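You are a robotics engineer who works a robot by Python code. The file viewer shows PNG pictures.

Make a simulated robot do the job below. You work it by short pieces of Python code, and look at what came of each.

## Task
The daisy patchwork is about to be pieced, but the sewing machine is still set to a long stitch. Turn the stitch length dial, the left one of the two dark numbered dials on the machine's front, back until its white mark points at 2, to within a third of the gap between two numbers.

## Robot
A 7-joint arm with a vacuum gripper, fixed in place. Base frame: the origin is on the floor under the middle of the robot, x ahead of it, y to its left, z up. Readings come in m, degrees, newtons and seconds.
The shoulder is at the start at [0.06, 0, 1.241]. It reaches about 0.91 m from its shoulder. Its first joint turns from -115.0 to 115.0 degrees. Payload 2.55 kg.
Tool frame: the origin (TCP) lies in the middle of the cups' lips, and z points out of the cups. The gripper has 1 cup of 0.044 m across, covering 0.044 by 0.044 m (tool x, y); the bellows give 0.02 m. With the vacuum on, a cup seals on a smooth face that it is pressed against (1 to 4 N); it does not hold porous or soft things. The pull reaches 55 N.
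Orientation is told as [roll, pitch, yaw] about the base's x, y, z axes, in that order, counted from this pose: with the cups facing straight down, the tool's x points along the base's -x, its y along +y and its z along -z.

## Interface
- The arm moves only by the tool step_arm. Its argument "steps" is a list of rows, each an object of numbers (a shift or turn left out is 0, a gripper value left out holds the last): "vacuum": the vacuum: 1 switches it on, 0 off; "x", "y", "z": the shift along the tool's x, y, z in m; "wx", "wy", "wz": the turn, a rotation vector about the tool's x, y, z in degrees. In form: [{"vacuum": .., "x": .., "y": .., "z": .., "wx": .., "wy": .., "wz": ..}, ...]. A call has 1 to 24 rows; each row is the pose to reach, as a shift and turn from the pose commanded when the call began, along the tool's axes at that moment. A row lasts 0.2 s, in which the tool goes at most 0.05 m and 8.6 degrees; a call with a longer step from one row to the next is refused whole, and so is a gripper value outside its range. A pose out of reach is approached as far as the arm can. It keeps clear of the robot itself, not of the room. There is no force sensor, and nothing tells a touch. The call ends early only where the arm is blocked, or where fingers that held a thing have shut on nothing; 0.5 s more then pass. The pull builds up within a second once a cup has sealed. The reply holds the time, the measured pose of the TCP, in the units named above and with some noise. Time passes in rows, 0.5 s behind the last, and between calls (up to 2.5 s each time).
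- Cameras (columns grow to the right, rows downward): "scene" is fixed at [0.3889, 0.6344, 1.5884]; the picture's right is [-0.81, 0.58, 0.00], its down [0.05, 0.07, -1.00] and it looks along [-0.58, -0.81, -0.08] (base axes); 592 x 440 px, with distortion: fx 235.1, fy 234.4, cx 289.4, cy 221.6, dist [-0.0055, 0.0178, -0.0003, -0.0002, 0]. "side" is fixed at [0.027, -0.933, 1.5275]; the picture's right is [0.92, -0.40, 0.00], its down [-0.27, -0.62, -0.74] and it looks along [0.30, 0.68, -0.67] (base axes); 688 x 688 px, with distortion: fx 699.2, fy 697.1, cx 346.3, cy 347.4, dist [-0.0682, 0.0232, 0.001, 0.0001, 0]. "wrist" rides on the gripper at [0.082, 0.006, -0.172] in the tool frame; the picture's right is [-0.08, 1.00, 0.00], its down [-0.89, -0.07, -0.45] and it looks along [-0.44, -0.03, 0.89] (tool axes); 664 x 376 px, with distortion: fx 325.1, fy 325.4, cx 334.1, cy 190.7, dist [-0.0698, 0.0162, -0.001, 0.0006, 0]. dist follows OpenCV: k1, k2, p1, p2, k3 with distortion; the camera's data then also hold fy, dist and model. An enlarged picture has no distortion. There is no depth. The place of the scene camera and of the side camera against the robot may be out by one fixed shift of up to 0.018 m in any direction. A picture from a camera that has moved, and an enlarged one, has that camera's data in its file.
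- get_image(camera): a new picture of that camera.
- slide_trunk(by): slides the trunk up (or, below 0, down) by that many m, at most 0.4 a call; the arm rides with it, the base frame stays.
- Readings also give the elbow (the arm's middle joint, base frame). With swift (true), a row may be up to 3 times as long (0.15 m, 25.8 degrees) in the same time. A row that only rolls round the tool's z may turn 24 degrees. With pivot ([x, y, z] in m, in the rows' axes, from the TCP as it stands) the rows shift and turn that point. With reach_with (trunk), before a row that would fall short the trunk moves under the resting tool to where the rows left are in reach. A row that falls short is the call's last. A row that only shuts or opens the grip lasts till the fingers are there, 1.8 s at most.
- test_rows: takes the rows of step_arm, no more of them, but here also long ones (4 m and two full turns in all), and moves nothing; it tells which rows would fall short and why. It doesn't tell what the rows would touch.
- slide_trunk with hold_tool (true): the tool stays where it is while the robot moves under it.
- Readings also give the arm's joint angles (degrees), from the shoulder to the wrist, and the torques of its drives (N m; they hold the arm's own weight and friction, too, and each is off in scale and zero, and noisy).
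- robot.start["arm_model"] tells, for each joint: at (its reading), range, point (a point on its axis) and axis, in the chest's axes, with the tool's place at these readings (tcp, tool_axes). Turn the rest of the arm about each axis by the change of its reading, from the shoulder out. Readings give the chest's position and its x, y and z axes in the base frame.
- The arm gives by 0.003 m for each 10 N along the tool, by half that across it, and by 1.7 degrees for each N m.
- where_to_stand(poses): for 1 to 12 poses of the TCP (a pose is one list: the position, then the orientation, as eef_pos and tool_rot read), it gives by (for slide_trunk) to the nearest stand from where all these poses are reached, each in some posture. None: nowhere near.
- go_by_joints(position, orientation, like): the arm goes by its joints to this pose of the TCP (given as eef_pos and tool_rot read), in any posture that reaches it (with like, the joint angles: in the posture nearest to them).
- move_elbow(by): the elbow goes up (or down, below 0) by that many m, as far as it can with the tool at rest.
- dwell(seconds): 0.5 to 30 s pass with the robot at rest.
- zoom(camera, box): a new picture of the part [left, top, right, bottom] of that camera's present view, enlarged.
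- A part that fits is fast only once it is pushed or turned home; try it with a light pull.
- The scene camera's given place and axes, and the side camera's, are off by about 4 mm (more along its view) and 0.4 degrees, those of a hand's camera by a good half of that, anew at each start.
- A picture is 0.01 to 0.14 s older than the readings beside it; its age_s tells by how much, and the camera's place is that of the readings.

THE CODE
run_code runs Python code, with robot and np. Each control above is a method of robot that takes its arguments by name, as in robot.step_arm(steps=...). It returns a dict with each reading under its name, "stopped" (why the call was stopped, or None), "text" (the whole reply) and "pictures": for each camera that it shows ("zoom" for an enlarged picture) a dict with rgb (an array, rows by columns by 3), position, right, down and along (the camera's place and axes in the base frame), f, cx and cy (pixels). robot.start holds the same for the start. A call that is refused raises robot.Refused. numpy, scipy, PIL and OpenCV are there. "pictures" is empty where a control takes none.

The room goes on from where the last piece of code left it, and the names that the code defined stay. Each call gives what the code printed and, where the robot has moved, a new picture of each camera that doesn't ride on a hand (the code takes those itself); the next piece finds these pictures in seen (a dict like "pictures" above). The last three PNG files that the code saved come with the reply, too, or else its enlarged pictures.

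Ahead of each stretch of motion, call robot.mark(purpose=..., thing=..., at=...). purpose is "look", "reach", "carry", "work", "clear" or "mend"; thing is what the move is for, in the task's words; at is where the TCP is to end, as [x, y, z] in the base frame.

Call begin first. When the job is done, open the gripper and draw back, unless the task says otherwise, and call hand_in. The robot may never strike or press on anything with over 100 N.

Request:
begin()

```text
The code runs in /workdir/runs/start0.
time: 0.0
eef_pos: [0.0003, -0.3972, 1.0991]
tool_rot: [0.0, 0.0, 0.1]
joint angles: [98.4, 9.7, 14.0, 101.3, 0.0, 55.0, -98.4]
joint torques: [1.33, -11.97, -9.25, -5.25, -0.02, 0.05, -0.16]
elbow: [0.0409, -0.1229, 1.5236]
trunk travel left (down, up): [-0.793, 0.197]
chest position: [-0.0017, -0.0001, 1.2404]
chest axes: [[1.0, 0.0002, 0.0009], [-0.0002, 1.0, 0.0003], [-0.0009, -0.0003, 1.0]]
at 0 s; pictures: scene, side
```

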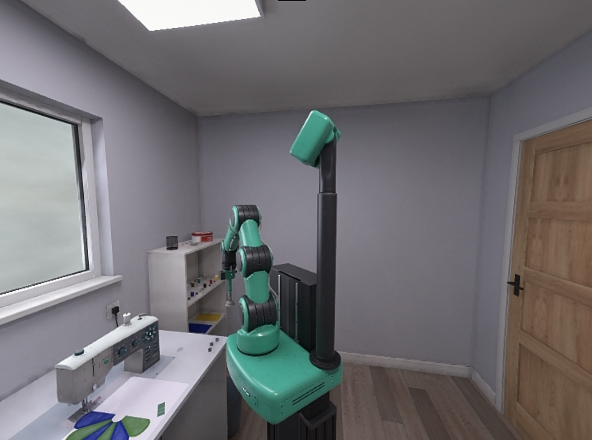

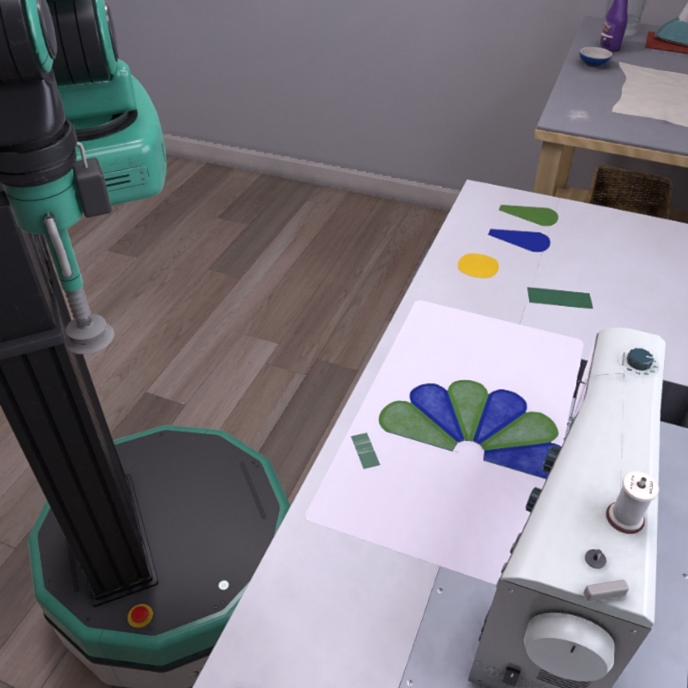

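```python
from PIL import Image
print(robot.start.keys())
for k,v in robot.start.items():
    if k!='pictures': print(k,v)
for c,p in robot.start['pictures'].items():
    print(c,{k:v for k,v in p.items() if k!='rgb'})
z1=robot.zoom(camera='scene',box=[90,305,180,385])
z2=robot.zoom(camera='side',box=[480,420,600,540])
w=robot.get_image(camera='wrist')
for n,z in (('z1',z1),('z2',z2)):
    p=z['pictures']['zoom'];print({k:v for k,v in p.items() if k!='rgb'},p['rgb'].shape)
    Image.fromarray(p['rgb']).save(n+'.png')
Image.fromarray(w['pictures']['wrist']['rgb']).save('w.png')
print({k:v for k,v in w['pictures']['wrist'].items() if k!='rgb'})
```

```text
dict_keys(['stopped', 'text', 'time', 'eef_pos', 'tool_rot', 'joint angles', 'joint torques', 'elbow', 'trunk travel left (down, up)', 'chest position', 'chest axes', 'pictures', 'arm_model'])
stopped None
text time: 0.0
eef_pos: [0.0003, -0.3972, 1.0991]
tool_rot: [0.0, 0.0, 0.1]
joint angles: [98.4, 9.7, 14.0, 101.3, 0.0, 55.0, -98.4]
joint torques: [1.33, -11.97, -9.25, -5.25, -0.02, 0.05, -0.16]
elbow: [0.0409, -0.1229, 1.5236]
trunk travel left (down, up): [-0.793, 0.197]
chest position: [-0.0017, -0.0001, 1.2404]
chest axes: [[1.0, 0.0002, 0.0009], [-0.0002, 1.0, 0.0003], [-0.0009, -0.0003, 1.0]]
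time 0.0
eef_pos [0.0003, -0.3972, 1.0991]
tool_rot [0.0, 0.0, 0.1]
joint angles [98.4, 9.7, 14.0, 101.3, 0.0, 55.0, -98.4]
joint torques [1.33, -11.97, -9.25, -5.25, -0.02, 0.05, -0.16]
elbow [0.0409, -0.1229, 1.5236]
trunk travel left (down, up) [-0.793, 0.197]
chest position [-0.0017, -0.0001, 1.2404]
chest axes [[1.0, 0.0002, 0.0009], [-0.0002, 1.0, 0.0003], [-0.0009, -0.0003, 1.0]]
arm_model {'at': [98.42, 9.7, 13.96, 101.34, 0.0, 55.0, -98.43], 'range': [[-112.0, 112.0], [-18.0, 155.0], [-26.0, 95.0], [2.0, 147.0], [-164.0, 164.0], [-115.0, 55.0], [-172.0, 172.0]], 'point': [[0.061, 0.0003, -0.0998], [0.0611, 0.0003, 0.0002], [0.0574, -0.0257, 0.1548], [0.0435, -0.1204, 0.2842], [0.0283, -0.2227, 0.2555], [0.0024, -0.397, 0.1322], [0.0024, -0.397, 0.0622]], 'axis': [[-0.0009, -0.0003, -1.0], [0.9892, -0.1464, -0.0008], [0.9892, -0.1464, -0.0008], [0.9892, -0.1464, -0.0008], [-0.1204, -0.8105, -0.5732], [0.9892, -0.1464, -0.0009], [-0.0009, -0.0003, -1.0]], 'slides': [False, False, False, False, False, False, False], 'tcp': [0.0022, -0.3971, -0.1408], 'tool_axes': [[-1.0, -0.0002, 0.0009], [-0.0002, 1.0, -0.0003], [-0.0009, -0.0003, -1.0]]}
scene {'position': array([0.3889, 0.6344, 1.5884]), 'right': array([-0.8149,  0.5796,  0.    ]), 'down': array([ 0.0486,  0.0683, -0.9965]), 'along': array([-0.5775, -0.812 , -0.0839]), 'f': 235.1, 'cx': 289.4, 'cy': 221.6, 'fy': 234.4, 'dist': array([-0.0055,  0.0178, -0.0003, -0.0002,  0.    ]), 'model': 'radial', 'age_s': 0.017}
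wrist {'position': array([-0.0813, -0.3916,  1.2721]), 'right': array([7.75e-02, 9.97e-01, 5.00e-04]), 'down': array([ 0.8925, -0.0696,  0.4456]), 'along': array([ 0.4444, -0.0341, -0.8952]), 'f': 325.1, 'cx': 334.1, 'cy': 190.7, 'fy': 325.4, 'dist': array([-0.0698,  0.0162, -0.001 ,  0.0006,  0.    ]), 'model': 'radial', 'age_s': 0.047}
side {'position': array([ 0.027 , -0.933 ,  1.5275]), 'right': array([ 0.9166, -0.3997,  0.    ]), 'down': array([-0.2696, -0.6182, -0.7384]), 'along': array([ 0.2952,  0.6768, -0.6744]), 'f': 699.2, 'cx': 346.3, 'cy': 347.4, 'fy': 697.1, 'dist': array([-0.0682,  0.0232,  0.001 ,  0.0001,  0.    ]), 'model': 'radial', 'age_s': 0.039}
{'position': array([0.3889, 0.6344, 1.5884]), 'right': array([-0.8149,  0.5796,  0.    ]), 'down': array([ 0.0486,  0.0683, -0.9965]), 'along': array([-0.5775, -0.812 , -0.0839]), 'f': 1302.6, 'cx': 1145.2, 'cy': -460.0, 'age_s': 0.017} (444, 592, 3)
{'position': array([ 0.027 , -0.933 ,  1.5275]), 'right': array([ 0.9166, -0.3997,  0.    ]), 'down': array([-0.2696, -0.6182, -0.7384]), 'along': array([ 0.2952,  0.6768, -0.6744]), 'f': 3915.1, 'cx': -751.0, 'cy': -408.0, 'age_s': 0.039} (688, 688, 3)
{'position': array([-0.0813, -0.3916,  1.2721]), 'right': array([7.75e-02, 9.97e-01, 5.00e-04]), 'down': array([ 0.8925, -0.0696,  0.4456]), 'along': array([ 0.4444, -0.0341, -0.8952]), 'f': 325.1, 'cx': 334.1, 'cy': 190.7, 'fy': 325.4, 'dist': array([-0.0698,  0.0162, -0.001 ,  0.0006,  0.    ]), 'model': 'radial', 'age_s': 0.047}
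at 0 s; pictures: z1.png, z2.png, w.png
```

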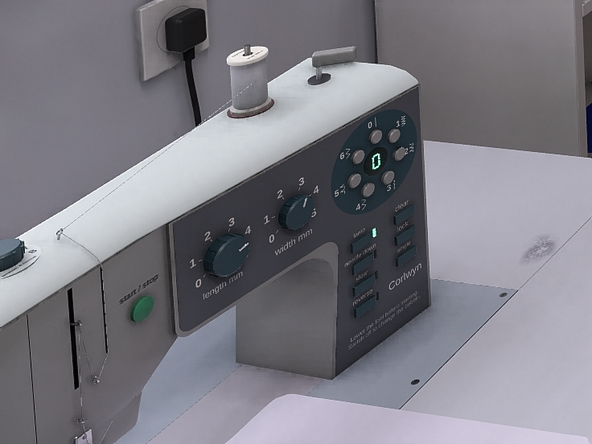

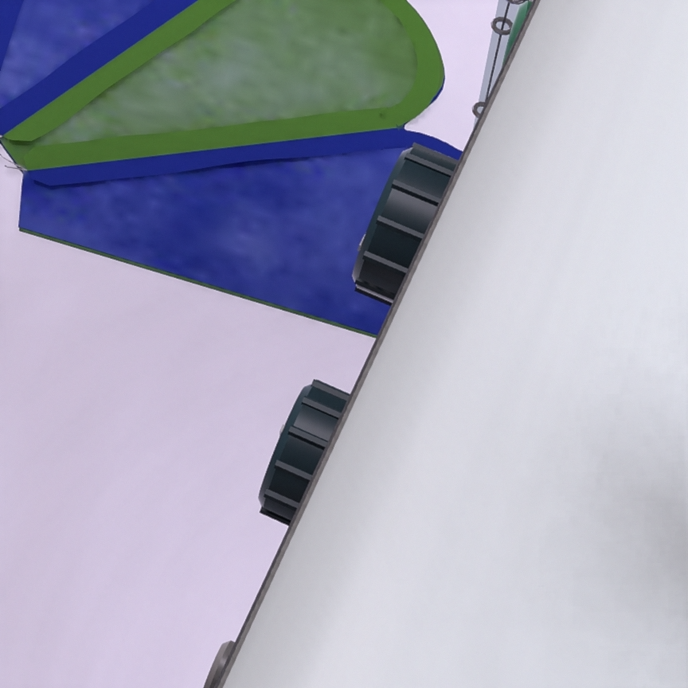

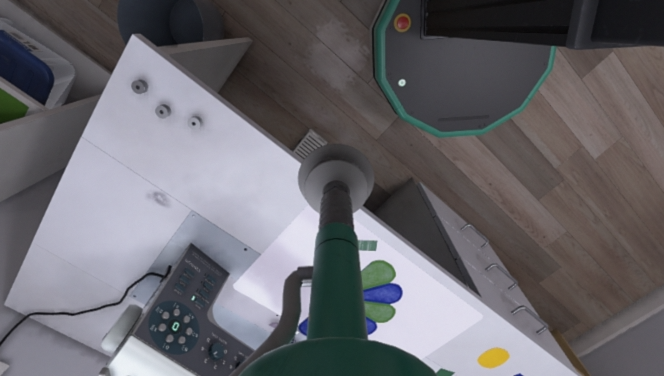

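```python
def Z(cam,box,n,scale=1):
    p=robot.zoom(camera=cam,box=box)['pictures']['zoom']
    im=Image.fromarray(p['rgb'])
    if scale!=1: im=im.resize((int(im.width*scale),int(im.height*scale)),Image.BICUBIC)
    im.save(n+'.png'); print(n,p['f'],p['cx'],p['cy'],p['rgb'].shape)
    return p
a=Z('scene',[110,339,136,363],'a',1.5)
b=Z('side',[440,300,688,688],'b',1.5)
c=Z('wrist',[130,230,330,376],'c',1.5)
```

```text
a 3794.4 2961.8 -1859.1 (444, 592, 3)
b 1204.8 64.0 83.3 (688, 688, 3)
c 788.9 596.9 -95.6 (377, 664, 3)
at 0 s; pictures: a.png, b.png, c.png
```

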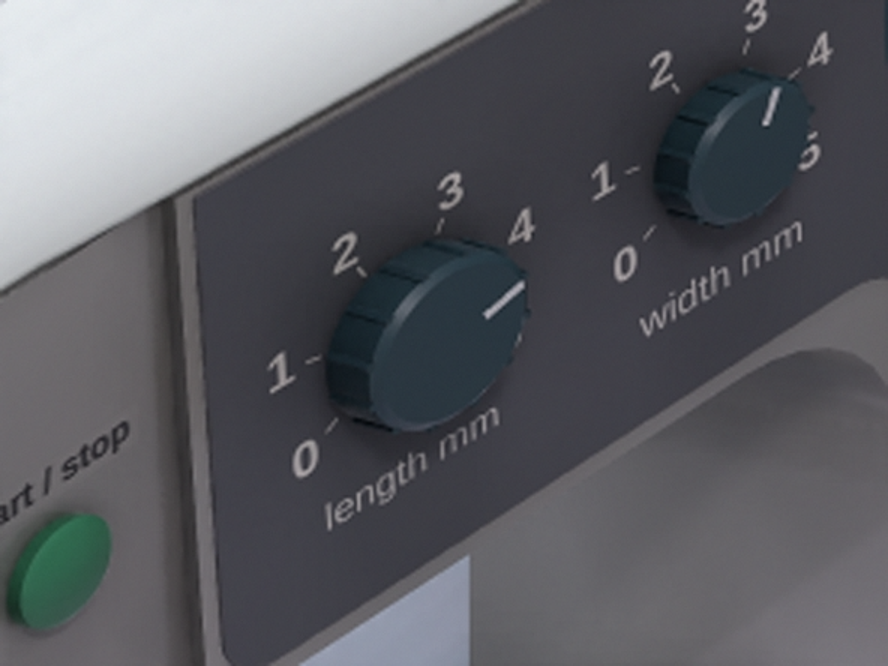

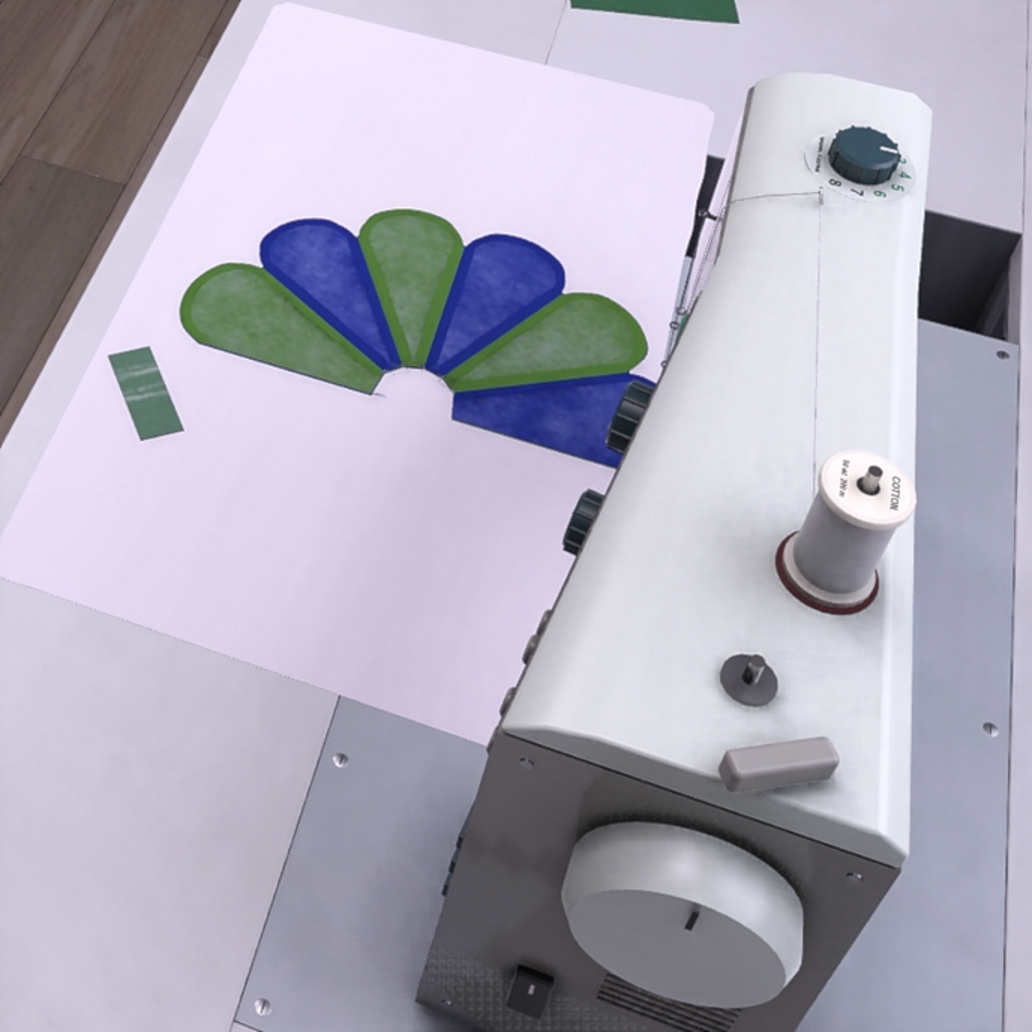

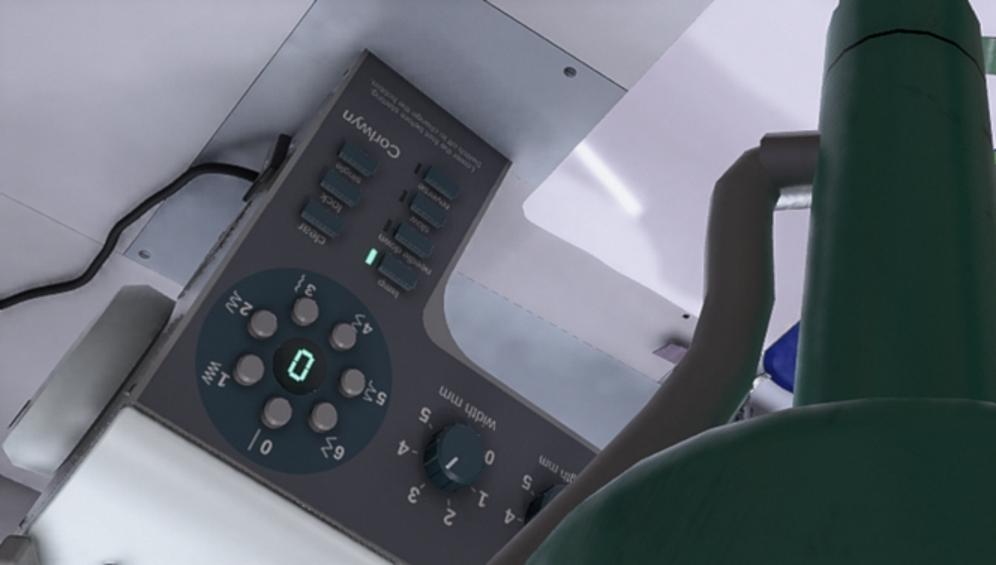

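```python
d=Z('scene',[126,320,166,350],'d',2)
e=Z('wrist',[140,290,252,376],'e',2)
f_=Z('scene',[120,348,176,390],'f',2)
```

```text
d 3463.1 2400.2 -1448.4 (444, 592, 3)
e 1306.9 907.8 -403.8 (377, 664, 3)
f 2479.3 1777.2 -1327.9 (444, 592, 3)
at 0 s; pictures: d.png, e.png, f.png
```

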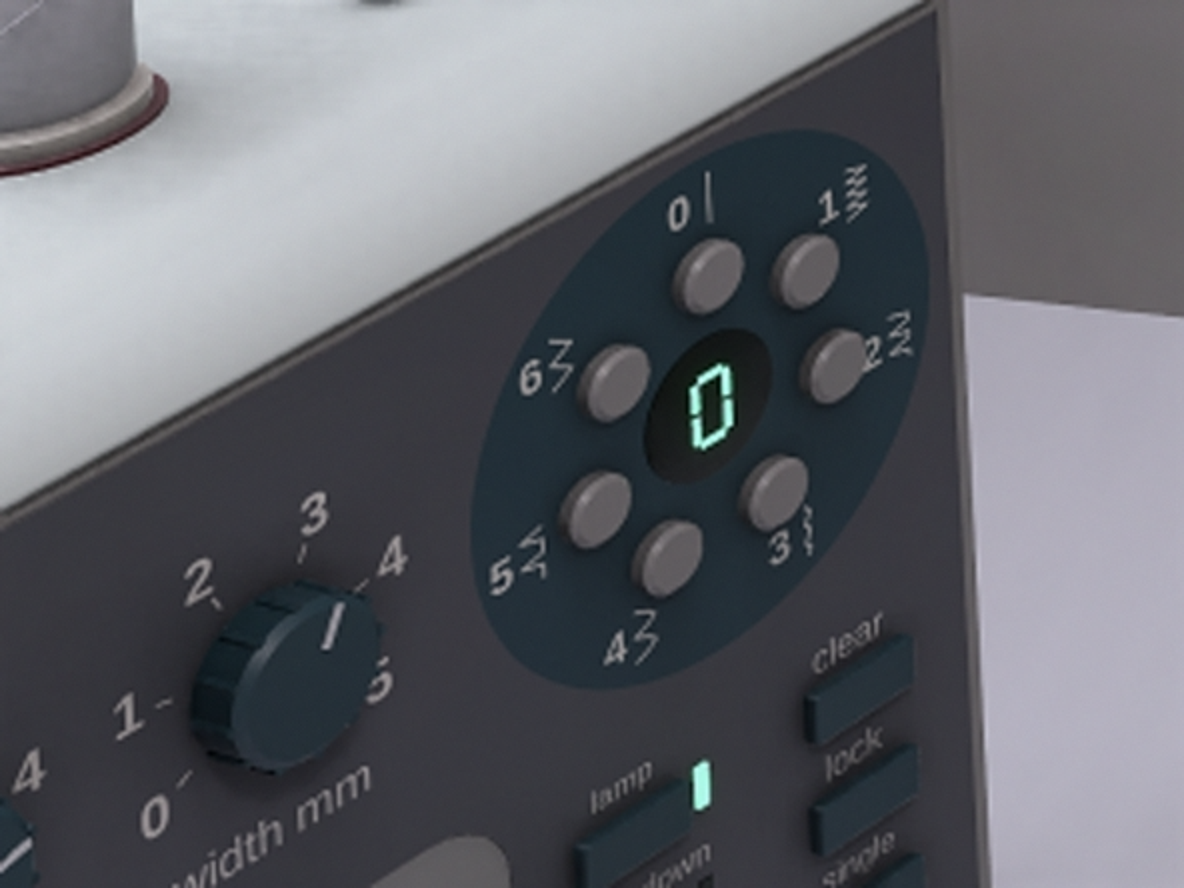

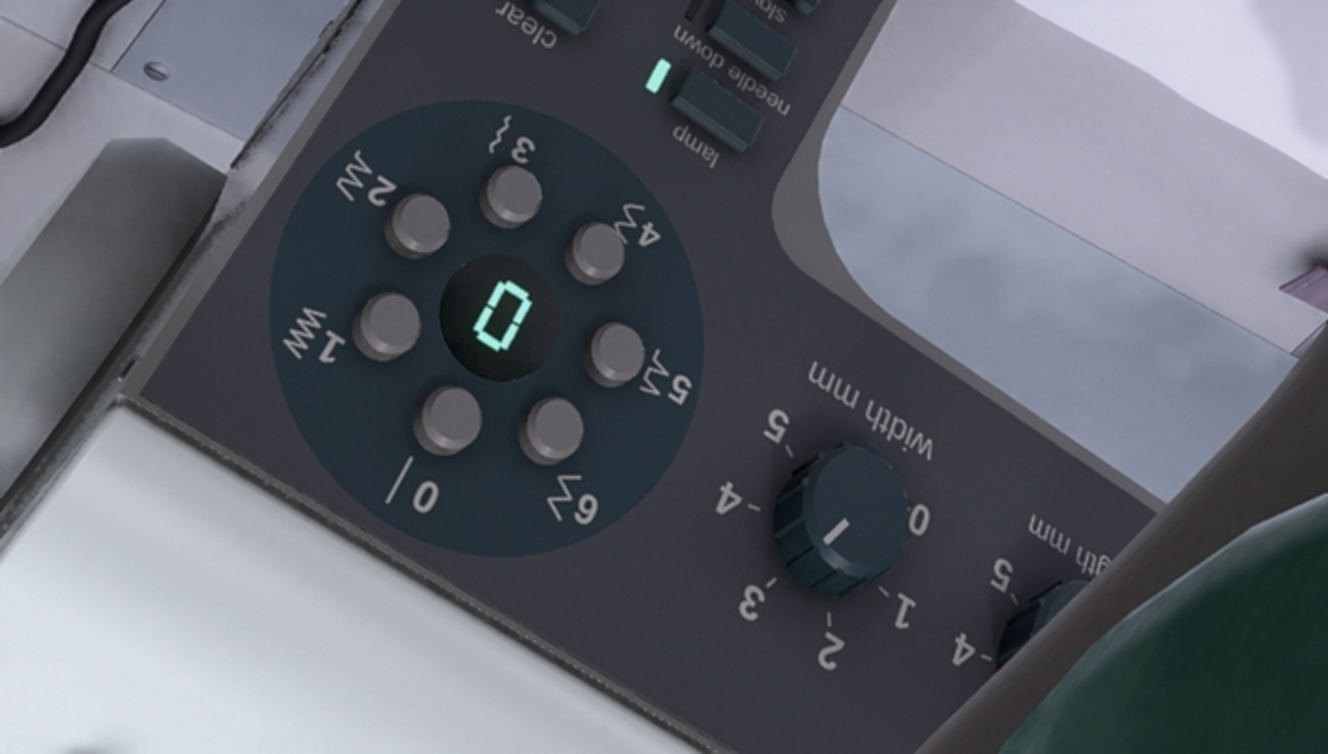

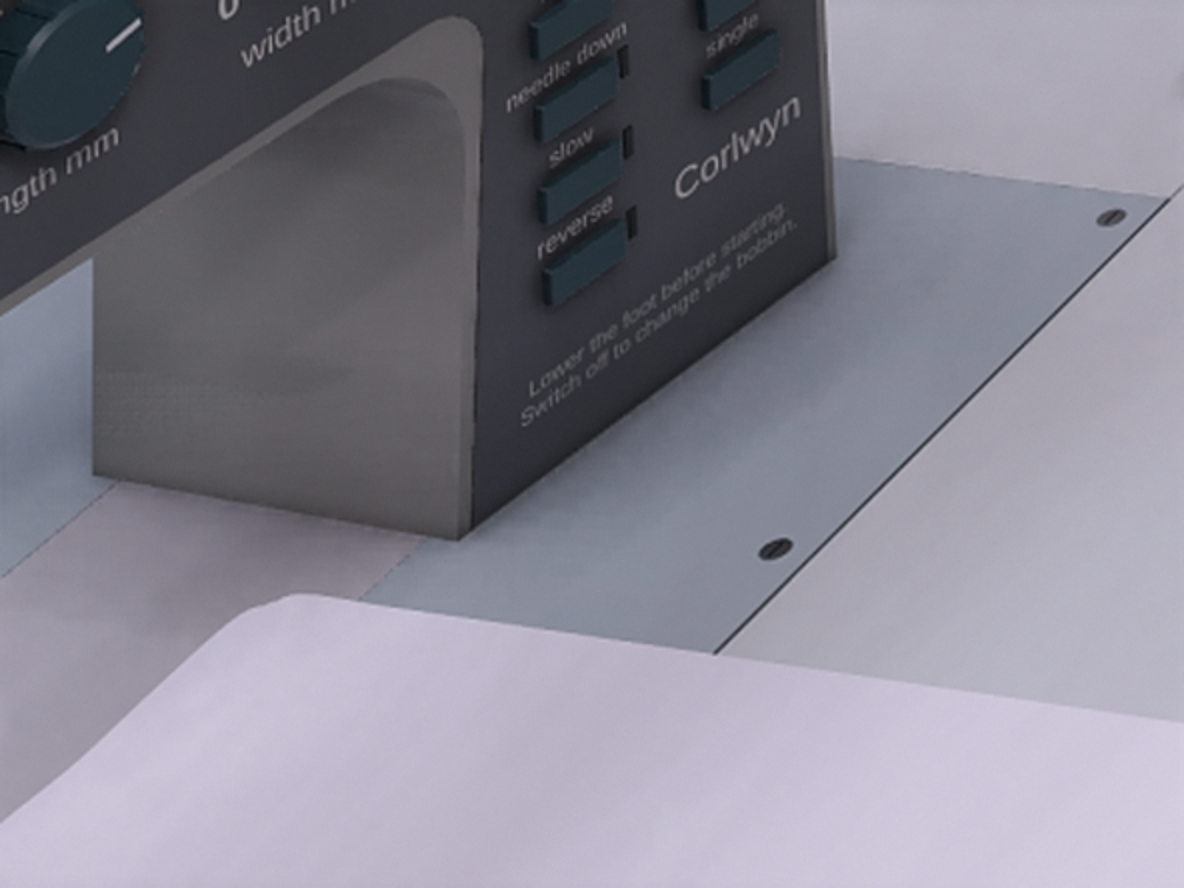

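```python
np.set_printoptions(precision=4,suppress=True)
def ray(p,u,v,s=1):
    u=(u+.5)/s-.5; v=(v+.5)/s-.5
    dd=p['along']+p['right']*(u-p['cx'])/p['f']+p['down']*(v-p['cy'])/p['f']
    return np.array(p['position']),dd/np.linalg.norm(dd)
def tri(*rs):
    A=np.zeros((3,3));B=np.zeros(3)
    for o,dd in rs:
        M=np.eye(3)-np.outer(dd,dd);A+=M;B+=M@o
    X=np.linalg.solve(A,B)
    return X,np.array([np.linalg.norm(np.cross(X-o,dd)) for o,dd in rs])
z2p=z2['pictures']['zoom'];z1p=z1['pictures']['zoom']
F={'disp':[(d,711,406,2),(e,502,316,2)],
'lampled':[(d,701,786,2),(e,658,76,2)],
'w0':[(d,154,817,2),(e,919,520,2)],
'w1':[(d,128,716,2),(e,902,611,2)],
'w2':[(d,199,581,2),(e,830,652,2)],
'w3':[(d,314,512,2),(e,751,602,2)],
'w4':[(d,393,557,2),(e,728,498,2)],
'p0':[(d,678,213,2),(e,426,497,2)],
'p5':[(d,501,577,2),(e,680,389,2)],
'p1':[(d,827,207,2),(e,329,347,2)],
'l4':[(a,522,227,1.5),(e,963,650,2)],
'wmark':[(d,333,625,2),(e,836,531,2)],
'cornerTR':[(d,940,3,2),(e,122,398,2),(b,502,729,1.5)],
'botL':[(f_,462,539,2),(c,512,162,1.5)],
'botR':[(f_,835,258,2),(c,364,48,1.5),(b,417,999,1.5)],
'screw1':[(f_,775,549,2),(c,570,72,1.5),(b,340,760,1.5)],
'screw2':[(f_,1111,217,2),(b,263,1006,1.5)],
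'spool':[(z1p,247,46,1),(b,875,472,1.5)],
}
X={}
for k,v in F.items():
    X[k],r=tri(*[ray(*q) for q in v]);print(k,X[k],r)
P=np.array([X[k] for k in ['disp','w0','w1','w2','w3','w4','p0','p5','p1','l4','botL','botR','cornerTR']])
m=P.mean(0);U,S,Vt=np.linalg.svd(P-m);print(m,S,Vt)
```

```text
disp [ 0.3021 -0.6669  0.9353] [0.0045 0.0045]
lampled [ 0.3063 -0.6641  0.8718] [0.0043 0.0043]
w0 [ 0.3818 -0.6116  0.9218] [0.0049 0.0049]
w1 [ 0.3844 -0.61    0.9399] [0.0049 0.0049]
w2 [ 0.3745 -0.6168  0.9547] [0.0049 0.0049]
w3 [ 0.3589 -0.628   0.955 ] [0.005 0.005]
w4 [ 0.3485 -0.635   0.9405] [0.0049 0.0049]
p0 [ 0.3056 -0.6655  0.9705] [0.0047 0.0047]
p5 [ 0.3338 -0.6454  0.9271] [0.0046 0.0046]
p1 [ 0.2828 -0.6818  0.9571] [0.0045 0.0045]
l4 [ 0.397  -0.6007  0.94  ] [0.0051 0.0051]
wmark [ 0.3574 -0.6158  0.942 ] [0.0049 0.0049]
cornerTR [ 0.2678 -0.7038  0.978 ] [0.0054 0.006  0.0048]
botL [ 0.3438 -0.6378  0.7668] [0.0041 0.0041]
botR [ 0.2657 -0.7032  0.7626] [0.0042 0.0059 0.0047]
screw1 [ 0.2892 -0.5983  0.7628] [0.004  0.006  0.0041]
screw2 [ 0.2074 -0.6832  0.7659] [0.0025 0.0025]
spool [ 0.3941 -0.7098  1.0553] [0.0018 0.0018]
[ 0.3344 -0.6467  0.9192] [0.25   0.1906 0.0086] [[ 0.2686  0.2104  0.94  ]
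 [ 0.7479  0.5694 -0.3412]
 [-0.607   0.7947 -0.0045]]
at 0 s; pictures: none, as the robot has not moved
```

```python
g=Z('side',[40,270,150,380],'g',1.5)
h=Z('scene',[209,282,249,312],'h',2)
i_=Z('wrist',[270,130,400,230],'i',2)
```

```text
g 4251.6 1888.1 483.6 (688, 688, 3)
h 3463.1 1185.7 -892.8 (444, 592, 3)
i 1220.4 328.6 228.6 (377, 664, 3)
at 0 s; pictures: g.png, h.png, i.png
```

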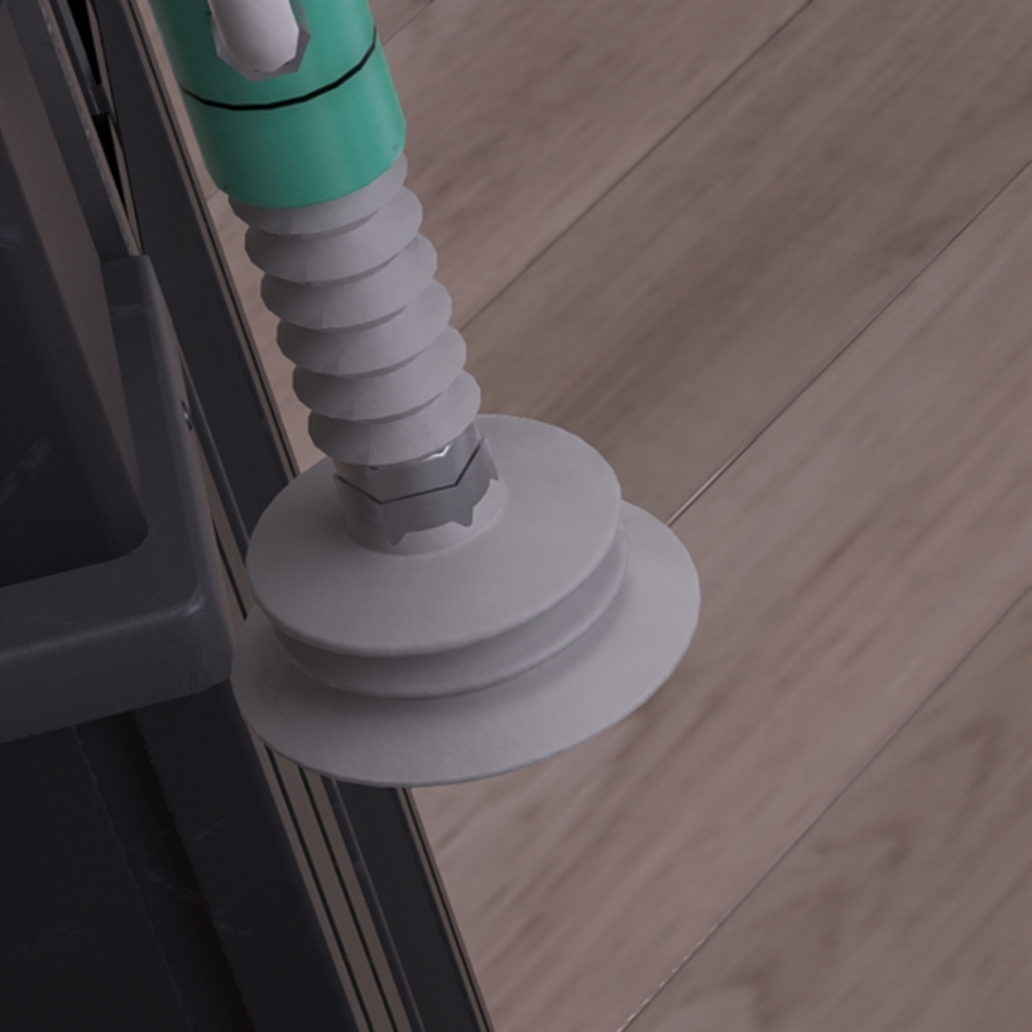

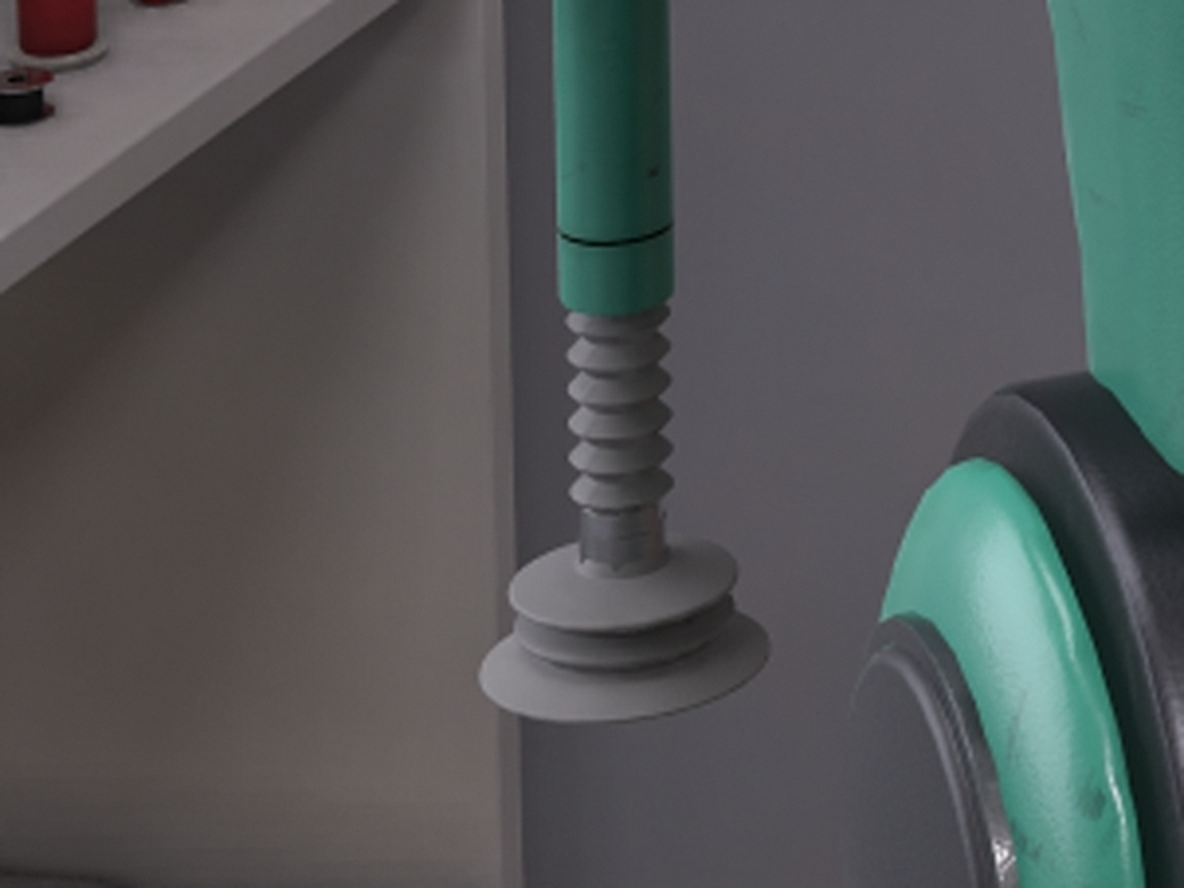

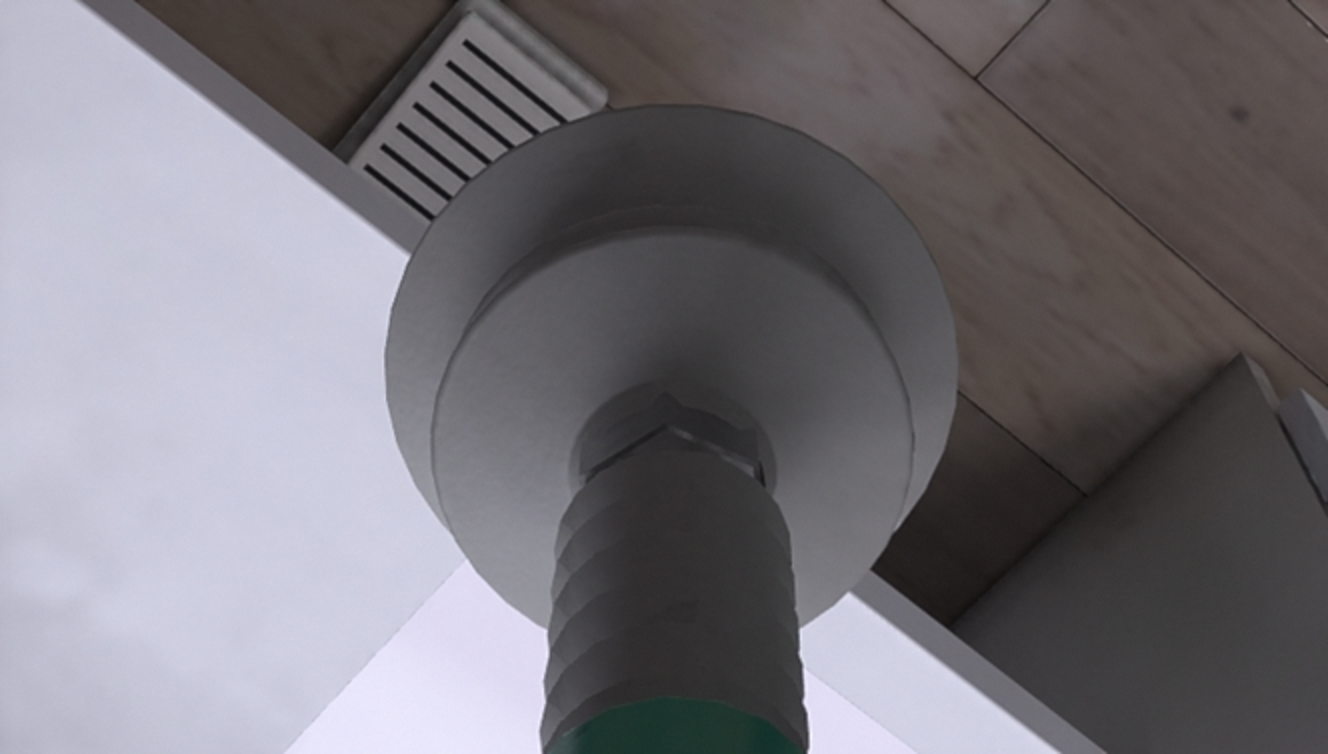

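```python
from scipy.optimize import least_squares
from scipy.spatial.transform import Rotation as Rot
R0=np.diag([-1.,1,-1])
def Rtool(rpy): return Rot.from_euler('xyz',rpy,degrees=True).as_matrix()@R0
def rpy_of(R): return Rot.from_matrix(R@R0.T).as_euler('xyz',degrees=True)
rs=[robot.get_image(camera='wrist') for _ in range(5)]
print(rs[0]['text'])
for r in rs: print(r.get('eef_pos'),r['pictures']['wrist']['position'],r['pictures']['wrist']['along'])
for p in (c,e,i_): print(p['position'],p['along'])
def camname(p):
    if np.allclose(p['position'],[0.3889,0.6344,1.5884],atol=1e-3): return 0
    if np.allclose(p['position'],[0.027,-0.933,1.5275],atol=1e-3): return 1
    return 2
def cam(p,th):
    k=camname(p)
    Rc=np.array([p['right'],p['down'],p['along']]).T
    t=th[3+6*k:6+6*k];w=th[6+6*k:9+6*k]
    o=np.array(p['position'])+Rc@t+(th[:3] if k<2 else 0)
    return o,Rc@Rot.from_rotvec(w).as_matrix()
def proj(p,th,Xw,s=1):
    o,Rc=cam(p,th);q=(np.asarray(Xw)-o)@Rc
    uv=np.stack([q[...,0]/q[...,2]*p['f']+p['cx'],q[...,1]/q[...,2]*p['f']+p['cy']],-1)
    return (uv+.5)*s-.5
def ray2(th,p,u,v,s=1):
    o,Rc=cam(p,th);u=(u+.5)/s-.5; v=(v+.5)/s-.5
    dd=Rc@np.array([(u-p['cx'])/p['f'],(v-p['cy'])/p['f'],1]);return o,dd/np.linalg.norm(dd)
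def hit(r,P0,n):
    o,dd=r;return o+dd*((P0-o)@n)/(dd@n)
tcp0=np.array([0.0003,-0.3972,1.0991])
rim=[(g,1.5,[(232,675),(245,718),(290,760),(400,786),(500,773),(600,730),(670,672),(700,598),(685,548),(650,514)]),
(h,2,[(479,678),(500,707),(580,722),(670,714),(740,686),(771,648),(755,621),(495,648)]),
(i_,2,[(385,365),(410,255),(500,157),(610,109),(690,104),(800,133),(900,210),(958,360),(940,465),(410,475)])]
keys=list(F)
def res(x):
    th=x[:21];Pp=x[21:].reshape(-1,3);r=[]
    r+=list(th[:3]/0.009)
    for k,sc in enumerate((1,1,.55)):
        r+=list(th[3+6*k:6+6*k]/(np.array([.0025,.0025,.004])*sc));r+=list(th[6+6*k:9+6*k]/(np.radians(.28)*sc))
    for k,Xw in zip(keys,Pp):
        for p,u,v,s in F[k]:
            sg=6 if k in('cornerTR','botL','botR','spool') else 1.5
            r+=list((proj(p,th,Xw,s)-[u,v])/sg)
    for p,s,pts in rim:
        for u,v in pts:
            r.append((np.linalg.norm(hit(ray2(th,p,u,v,s),tcp0,np.array([0,0,1.]))-tcp0)-.022)/.001)
    return np.array(r)
sol=least_squares(res,np.r_[np.zeros(21),np.concatenate([X[k] for k in keys])],x_scale=.01)
th=sol.x[:21];print(sol.cost,th[:3],th[3:].reshape(3,6))
X=dict(zip(keys,sol.x[21:].reshape(-1,3)))
for k in keys: print(k,X[k])
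P=np.array([X[k] for k in ['w0','w1','w2','w3','w4','p0','p5','p1','l4','botL']])
m=P.mean(0);U,S,Vt=np.linalg.svd(P-m);print(m,S,Vt)
print(sol.fun[-28:])
```

```text
taken
None [-0.0813 -0.3916  1.2721] [ 0.4444 -0.0341 -0.8952]
None [-0.0813 -0.3916  1.2721] [ 0.4444 -0.0341 -0.8952]
None [-0.0813 -0.3916  1.2721] [ 0.4444 -0.0341 -0.8952]
None [-0.0813 -0.3916  1.2721] [ 0.4444 -0.0341 -0.8952]
None [-0.0813 -0.3916  1.2721] [ 0.4444 -0.0341 -0.8952]
[-0.0813 -0.3916  1.2721] [ 0.4444 -0.0341 -0.8952]
[-0.0813 -0.3916  1.2721] [ 0.4444 -0.0341 -0.8952]
[-0.0813 -0.3916  1.2721] [ 0.4444 -0.0341 -0.8952]
7.803207604610062 [-0.0013  0.0033 -0.0063] [[-0.0006  0.0006  0.0013  0.0003 -0.006  -0.0043]
 [-0.0007 -0.0006  0.0012  0.0015  0.0005 -0.0002]
 [-0.0003  0.0019  0.0006 -0.0023 -0.0006  0.0011]]
disp [ 0.3082 -0.67    0.9279]
lampled [ 0.3125 -0.6671  0.8638]
w0 [ 0.388  -0.6133  0.9149]
w1 [ 0.3906 -0.6117  0.9332]
w2 [ 0.3806 -0.6186  0.9481]
w3 [ 0.365  -0.63    0.9483]
w4 [ 0.3547 -0.6372  0.9335]
p0 [ 0.3117 -0.6684  0.9635]
p5 [ 0.3399 -0.6479  0.9199]
p1 [ 0.289  -0.6853  0.9497]
l4 [ 0.4032 -0.6022  0.9335]
wmark [ 0.3635 -0.6176  0.9352]
cornerTR [ 0.2698 -0.7012  0.9741]
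botL [ 0.3499 -0.6402  0.7581]
botR [ 0.2681 -0.7004  0.758 ]
screw1 [ 0.2917 -0.5957  0.7582]
screw2 [ 0.2095 -0.6775  0.7584]
spool [ 0.3979 -0.703   1.0463]
[ 0.3573 -0.6355  0.9203] [0.1769 0.134  0.0004] [[-0.0832 -0.0643  0.9945]
 [ 0.8056  0.583   0.1051]
 [ 0.5866 -0.8099 -0.0032]]
[ 0.6704  0.4192  0.3237  0.2816  0.1348 -0.0849  0.1656  0.3379  0.497
  0.7987  0.5034  0.757  -0.0695  0.3077  0.2414  0.6643  0.8504  0.5006
  0.3266  0.432   0.2415  0.379   0.3311  0.1971  0.1892  0.3888  0.7388
  0.4747]
at 0 s; pictures: none, as the robot has not moved
```

```python
n=np.array([-.5866,.8099,0]);n/=np.linalg.norm(n)
up=np.array([0,0,1.]);rt=np.cross(up,n)  # viewer's right
print('right',rt)
def pc(Xw,O=m): return np.array([(Xw-O)@rt,(Xw-O)@up,(Xw-O)@n])
print('wmark',pc(X['wmark']))
nums={0:(305,459),1:(280,372),2:(345,253),3:(451,191),4:(522,227)}
tk={0:(332,425),1:(313,359),2:(362,271),3:(440,225)}
N={k:pc(hit(ray2(th,a,*v,1.5),m,n)) for k,v in nums.items()}
N[5]=pc(hit(ray2(th,e,1001,573,2),m,n))
T={k:pc(hit(ray2(th,a,*v,1.5),m,n)) for k,v in tk.items()}
T[4]=pc(hit(ray2(th,e,986,658,2),m,n));T[5]=pc(hit(ray2(th,e,1014,598,2),m,n))
def circ(P):
    P=np.array(P)[:,:2];s=least_squares(lambda x:np.linalg.norm(P-x[:2],axis=1)-x[2],np.r_[P.mean(0),.02]);return s.x,s.fun
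for D in (N,T):
    cc,r=circ(list(D.values()));print(cc,r)
    print({k:round(np.degrees(np.arctan2(v[0]-cc[0],v[1]-cc[1])),1) for k,v in D.items()})
face=[(371,375),(378,410),(405,429),(450,418),(495,382),(522,335),(527,295),(515,269),(487,258),(445,270),(405,305),(380,343)]
for hh in (.010,.012,.014,.016):
    Pf=[pc(hit(ray2(th,a,*v,1.5),m+n*hh,n)) for v in face]
    cf,r=circ(Pf)
    mk=[pc(hit(ray2(th,a,*v,1.5),m+n*hh,n)) for v in [(486,316),(523,284)]]
    print(hh,cf,np.abs(r).max(),[ (round(np.degrees(np.arctan2(v[0]-cf[0],v[1]-cf[1])),1),np.linalg.norm(v[:2]-cf[:2]).round(4)) for v in mk],np.degrees(np.arctan2(*(mk[1]-mk[0])[:2])))
import cv2
def rect(p,th,O,size=.045,px=800):
    s=np.linspace(-size,size,px);U,V=np.meshgrid(s,-s)
    W=O+U[...,None]*rt+V[...,None]*up
    uv=proj(p,th,W).astype(np.float32)
    return cv2.remap(p['rgb'],uv[...,0],uv[...,1],cv2.INTER_CUBIC)
C0=m+cc[0]*rt+cc[1]*up;print(C0)
Image.fromarray(rect(a,th,C0)).save('r.png')
im=np.ascontiguousarray(z2p['rgb'].copy())
for hh,col in ((0,(255,0,0)),(.012,(0,255,0)),(.014,(255,255,0))):
    ang=np.radians(np.arange(0,360,5));W=C0+n*hh+.019*(np.outer(np.cos(ang),rt)+np.outer(np.sin(ang),up))
    for u,v in proj(z2p,th,W): cv2.circle(im,(int(round(u)),int(round(v))),1,col,-1)
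Image.fromarray(im).save('s.png')
```

```text
right [-0.8099 -0.5866  0.    ]
wmark [-0.0155  0.015   0.0108]
[-0.0789  0.0071  0.0227] [-0.      0.0001 -0.0001 -0.0001  0.0002 -0.0001]
{0: np.float64(-124.3), 1: np.float64(-75.5), 2: np.float64(-25.6), 3: np.float64(24.9), 4: np.float64(74.7), 5: np.float64(123.7)}
[-0.0788  0.0071  0.017 ] [-0.0001  0.0001 -0.0001 -0.      0.0001 -0.    ]
{0: np.float64(-124.7), 1: np.float64(-74.8), 2: np.float64(-25.0), 3: np.float64(24.8), 4: np.float64(73.6), 5: np.float64(124.2)}
0.01 [-0.078   0.0059  0.0142] 0.00038140308288613263 [(np.float64(81.3), np.float64(0.0067)), (np.float64(78.3), np.float64(0.014))] 75.56697929152969
0.012 [-0.0793  0.0072  0.0142] 0.0003806420867293013 [(np.float64(81.3), np.float64(0.0067)), (np.float64(78.3), np.float64(0.014))] 75.56697929152894
0.014 [-0.0807  0.0085  0.0141] 0.00037988109058430773 [(np.float64(81.3), np.float64(0.0067)), (np.float64(78.3), np.float64(0.0139))] 75.56697929152924
0.016 [-0.0821  0.0099  0.0141] 0.000379120094430278 [(np.float64(81.3), np.float64(0.0067)), (np.float64(78.3), np.float64(0.0139))] 75.56697929152944
[ 0.4211 -0.5893  0.9274]
at 0 s; pictures: r.png, s.png
```

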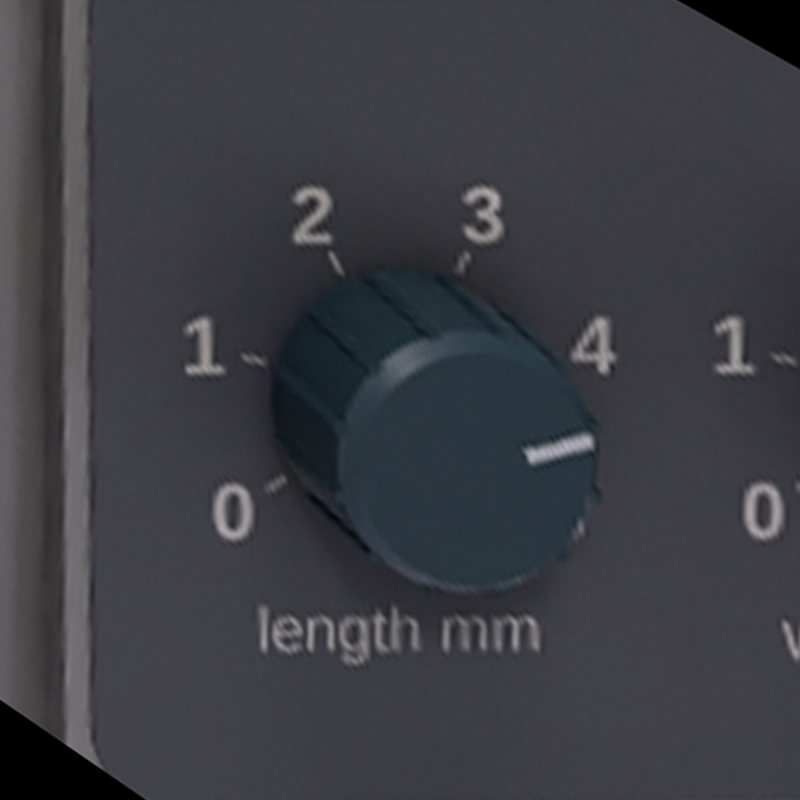

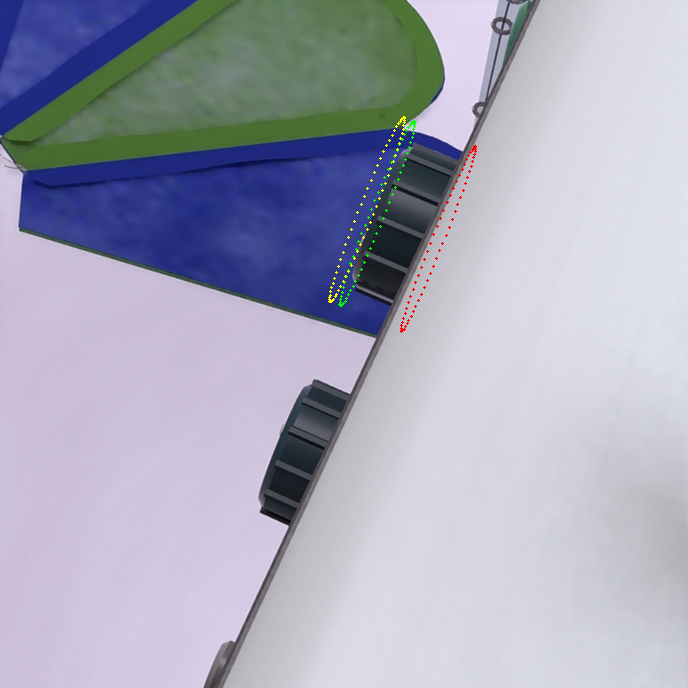

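```python
H=.0115
Cf=C0+n*H
def Rface(phi):
    # tool z into the panel; tool x (camera side) at clock angle phi (deg, clockwise from up)
    x=np.cos(np.radians(phi))*up+np.sin(np.radians(phi))*rt;z=-n
    return np.array([x,np.cross(z,x),z]).T
def rows(p0,Ra,poses,vac=None):
    out=[]
    for p,Rb in poses:
        t=Ra.T@(p-p0);w=Rot.from_matrix(Ra.T@Rb).as_rotvec(degrees=True)
        r=dict(x=float(t[0]),y=float(t[1]),z=float(t[2]),wx=float(w[0]),wy=float(w[1]),wz=float(w[2]))
        if vac is not None:r['vacuum']=vac
        out.append(r)
    return out
PHI0=135
Rs=Rtool([0,0,.1]);Rg=Rface(PHI0);pre=Cf+n*.10
rv=Rot.from_matrix(Rs.T@Rg).as_rotvec();print(np.degrees(np.linalg.norm(rv)),pre,rpy_of(Rg))
def ease(N,k=3):
    v=np.minimum(np.minimum(np.arange(1,N+1),np.arange(N,0,-1))/(k+1),1);return np.cumsum(v)/v.sum()
ss=ease(22)
c1=tcp0+(pre-tcp0)*.3;c2=pre+n*.07
path=[((1-s)**3*tcp0+3*(1-s)**2*s*c1+3*(1-s)*s*s*c2+s**3*pre,Rs@Rot.from_rotvec(rv*s).as_matrix()) for s in ss]
for p,Rb in path[::3]: print(p,p-Rb[:,2]*.273)
st=rows(tcp0,Rs,path)
print(robot.test_rows(steps=st+rows(tcp0,Rs,[(Cf-n*.01,Rg),(Cf-n*.01,Rface(PHI0-110))]))['text'])
print(robot.where_to_stand(poses=[list(pre)+list(rpy_of(Rg)),list(Cf-n*.01)+list(rpy_of(Rg)),list(Cf-n*.01)+list(rpy_of(Rface(PHI0-110)))])['text'])
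AM=robot.start['arm_model']
def fk(q,chest=np.array([-0.0017,-0.0001,1.2404])):
    Rr=np.eye(3);t=np.zeros(3);pts=[]
    for j in range(7):
        P_=np.array(AM['point'][j]);A=np.array(AM['axis'][j]);A/=np.linalg.norm(A)
        pts.append(Rr@P_+t+chest)
        Rj=Rot.from_rotvec(A*np.radians(q[j]-AM['at'][j])).as_matrix()
        t=t+Rr@(P_-Rj@P_);Rr=Rr@Rj
    return Rr@np.array(AM['tcp'])+t+chest,Rr@np.array(AM['tool_axes']).T,np.array(pts)
lo,hi=np.array(AM['range']).T
def ik(p,Rb,q0):
    def r(q):
        pp,RR,_=fk(q);return np.r_[(pp-p)*1000,Rot.from_matrix(RR.T@Rb).as_rotvec(degrees=True)*3,(q-q0)*.02]
    s=least_squares(r,np.clip(q0,lo+.01,hi-.01),bounds=(lo,hi));return s.x,np.abs(s.fun[:6]).max()
q=np.array(AM['at'])
for p,Rb in path+[(Cf,Rg),(Cf,Rface(PHI0-55)),(Cf,Rface(PHI0-110))]:
    q,er=ik(p,Rb,q);print(q.round(0),round(er,2))
```

```text
90.36729739906042 [ 0.3557 -0.499   0.9274] [-90.     -45.      35.9153]
[ 0.0046 -0.3984  1.097 ] [ 0.0009 -0.3941  1.37  ]
[ 0.047  -0.4086  1.0756] [ 0.011  -0.3656  1.3428]
[ 0.1118 -0.4211  1.0417] [ 0.0356 -0.3284  1.2869]
[ 0.1801 -0.4338  1.0056] [ 0.0694 -0.2962  1.2139]
[ 0.2456 -0.448   0.9719] [ 0.1083 -0.2731  1.1304]
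[ 0.302  -0.465   0.9451] [ 0.1476 -0.2628  1.0442]
[ 0.3429 -0.4863  0.9295] [ 0.182  -0.2684  0.9632]
[ 0.3557 -0.499   0.9274] [ 0.1955 -0.2779  0.9274]
would fall short: row 11, 12, 13, 14, 15, 16, 17, 18, 19, 20, 21, 22, 23, 24 (row 11: joint 2, 7 at its end (1 is at the shoulder); short by 0.022 m and 4.0 degrees; another posture of the arm reaches the last pose; with reach_with the robot looks for a place from which the rows are in reach)
by: -0.1
[ 98.   9.  14. 102.   1.  54. -99.] 0.0
[  98.    8.   15.  103.    4.   51. -100.] 0.0
[  98.    7.   16.  106.    7.   47. -102.] 0.0
[  98.    5.   18.  108.   13.   41. -106.] 0.0
[  97.    4.   21.  111.   21.   35. -112.] 0.0
[  96.    2.   25.  112.   32.   30. -120.] 0.01
[  94.   -1.   31.  112.   45.   25. -132.] 0.01
[  92.   -6.   43.  108.   62.   23. -145.] 0.01
[  90.  -13.   57.  102.   77.   22. -158.] 0.02
[  88.  -18.   69.   96.   94.   23. -172.] 0.02
[  86.  -18.   76.   90.   97.   24. -172.] 9.92
[  84.  -18.   84.   81.  100.   26. -172.] 19.14
[  83.  -18.   93.   71.  102.   29. -172.] 26.89
[  80.  -18.   95.   68.  106.   27. -172.] 35.64
[  79.  -12.   95.   62.  108.   29. -172.] 46.83
[  78.   -6.   95.   57.  110.   32. -172.] 57.11
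[  77.    1.   95.   50.  111.   35. -172.] 66.33
[  78.    8.   95.   42.  112.   39. -172.] 74.2
[  79.   18.   95.   32.  113.   45. -172.] 80.04
[  81.   38.   95.   10.  113.   55. -172.] 78.15
[  80.   44.   95.    2.  115.   55. -172.] 77.9
[  80.   44.   95.    2.  116.   55. -172.] 78.93
[  71.   47.   86.    2.  123.   39. -172.] 70.02
[ 61.  61.  83.   2.  -9. -56. -95.] 0.04
[  61.   61.   83.    2.   -9.  -56. -150.] 0.01
at 0 s; pictures: scene, side
```

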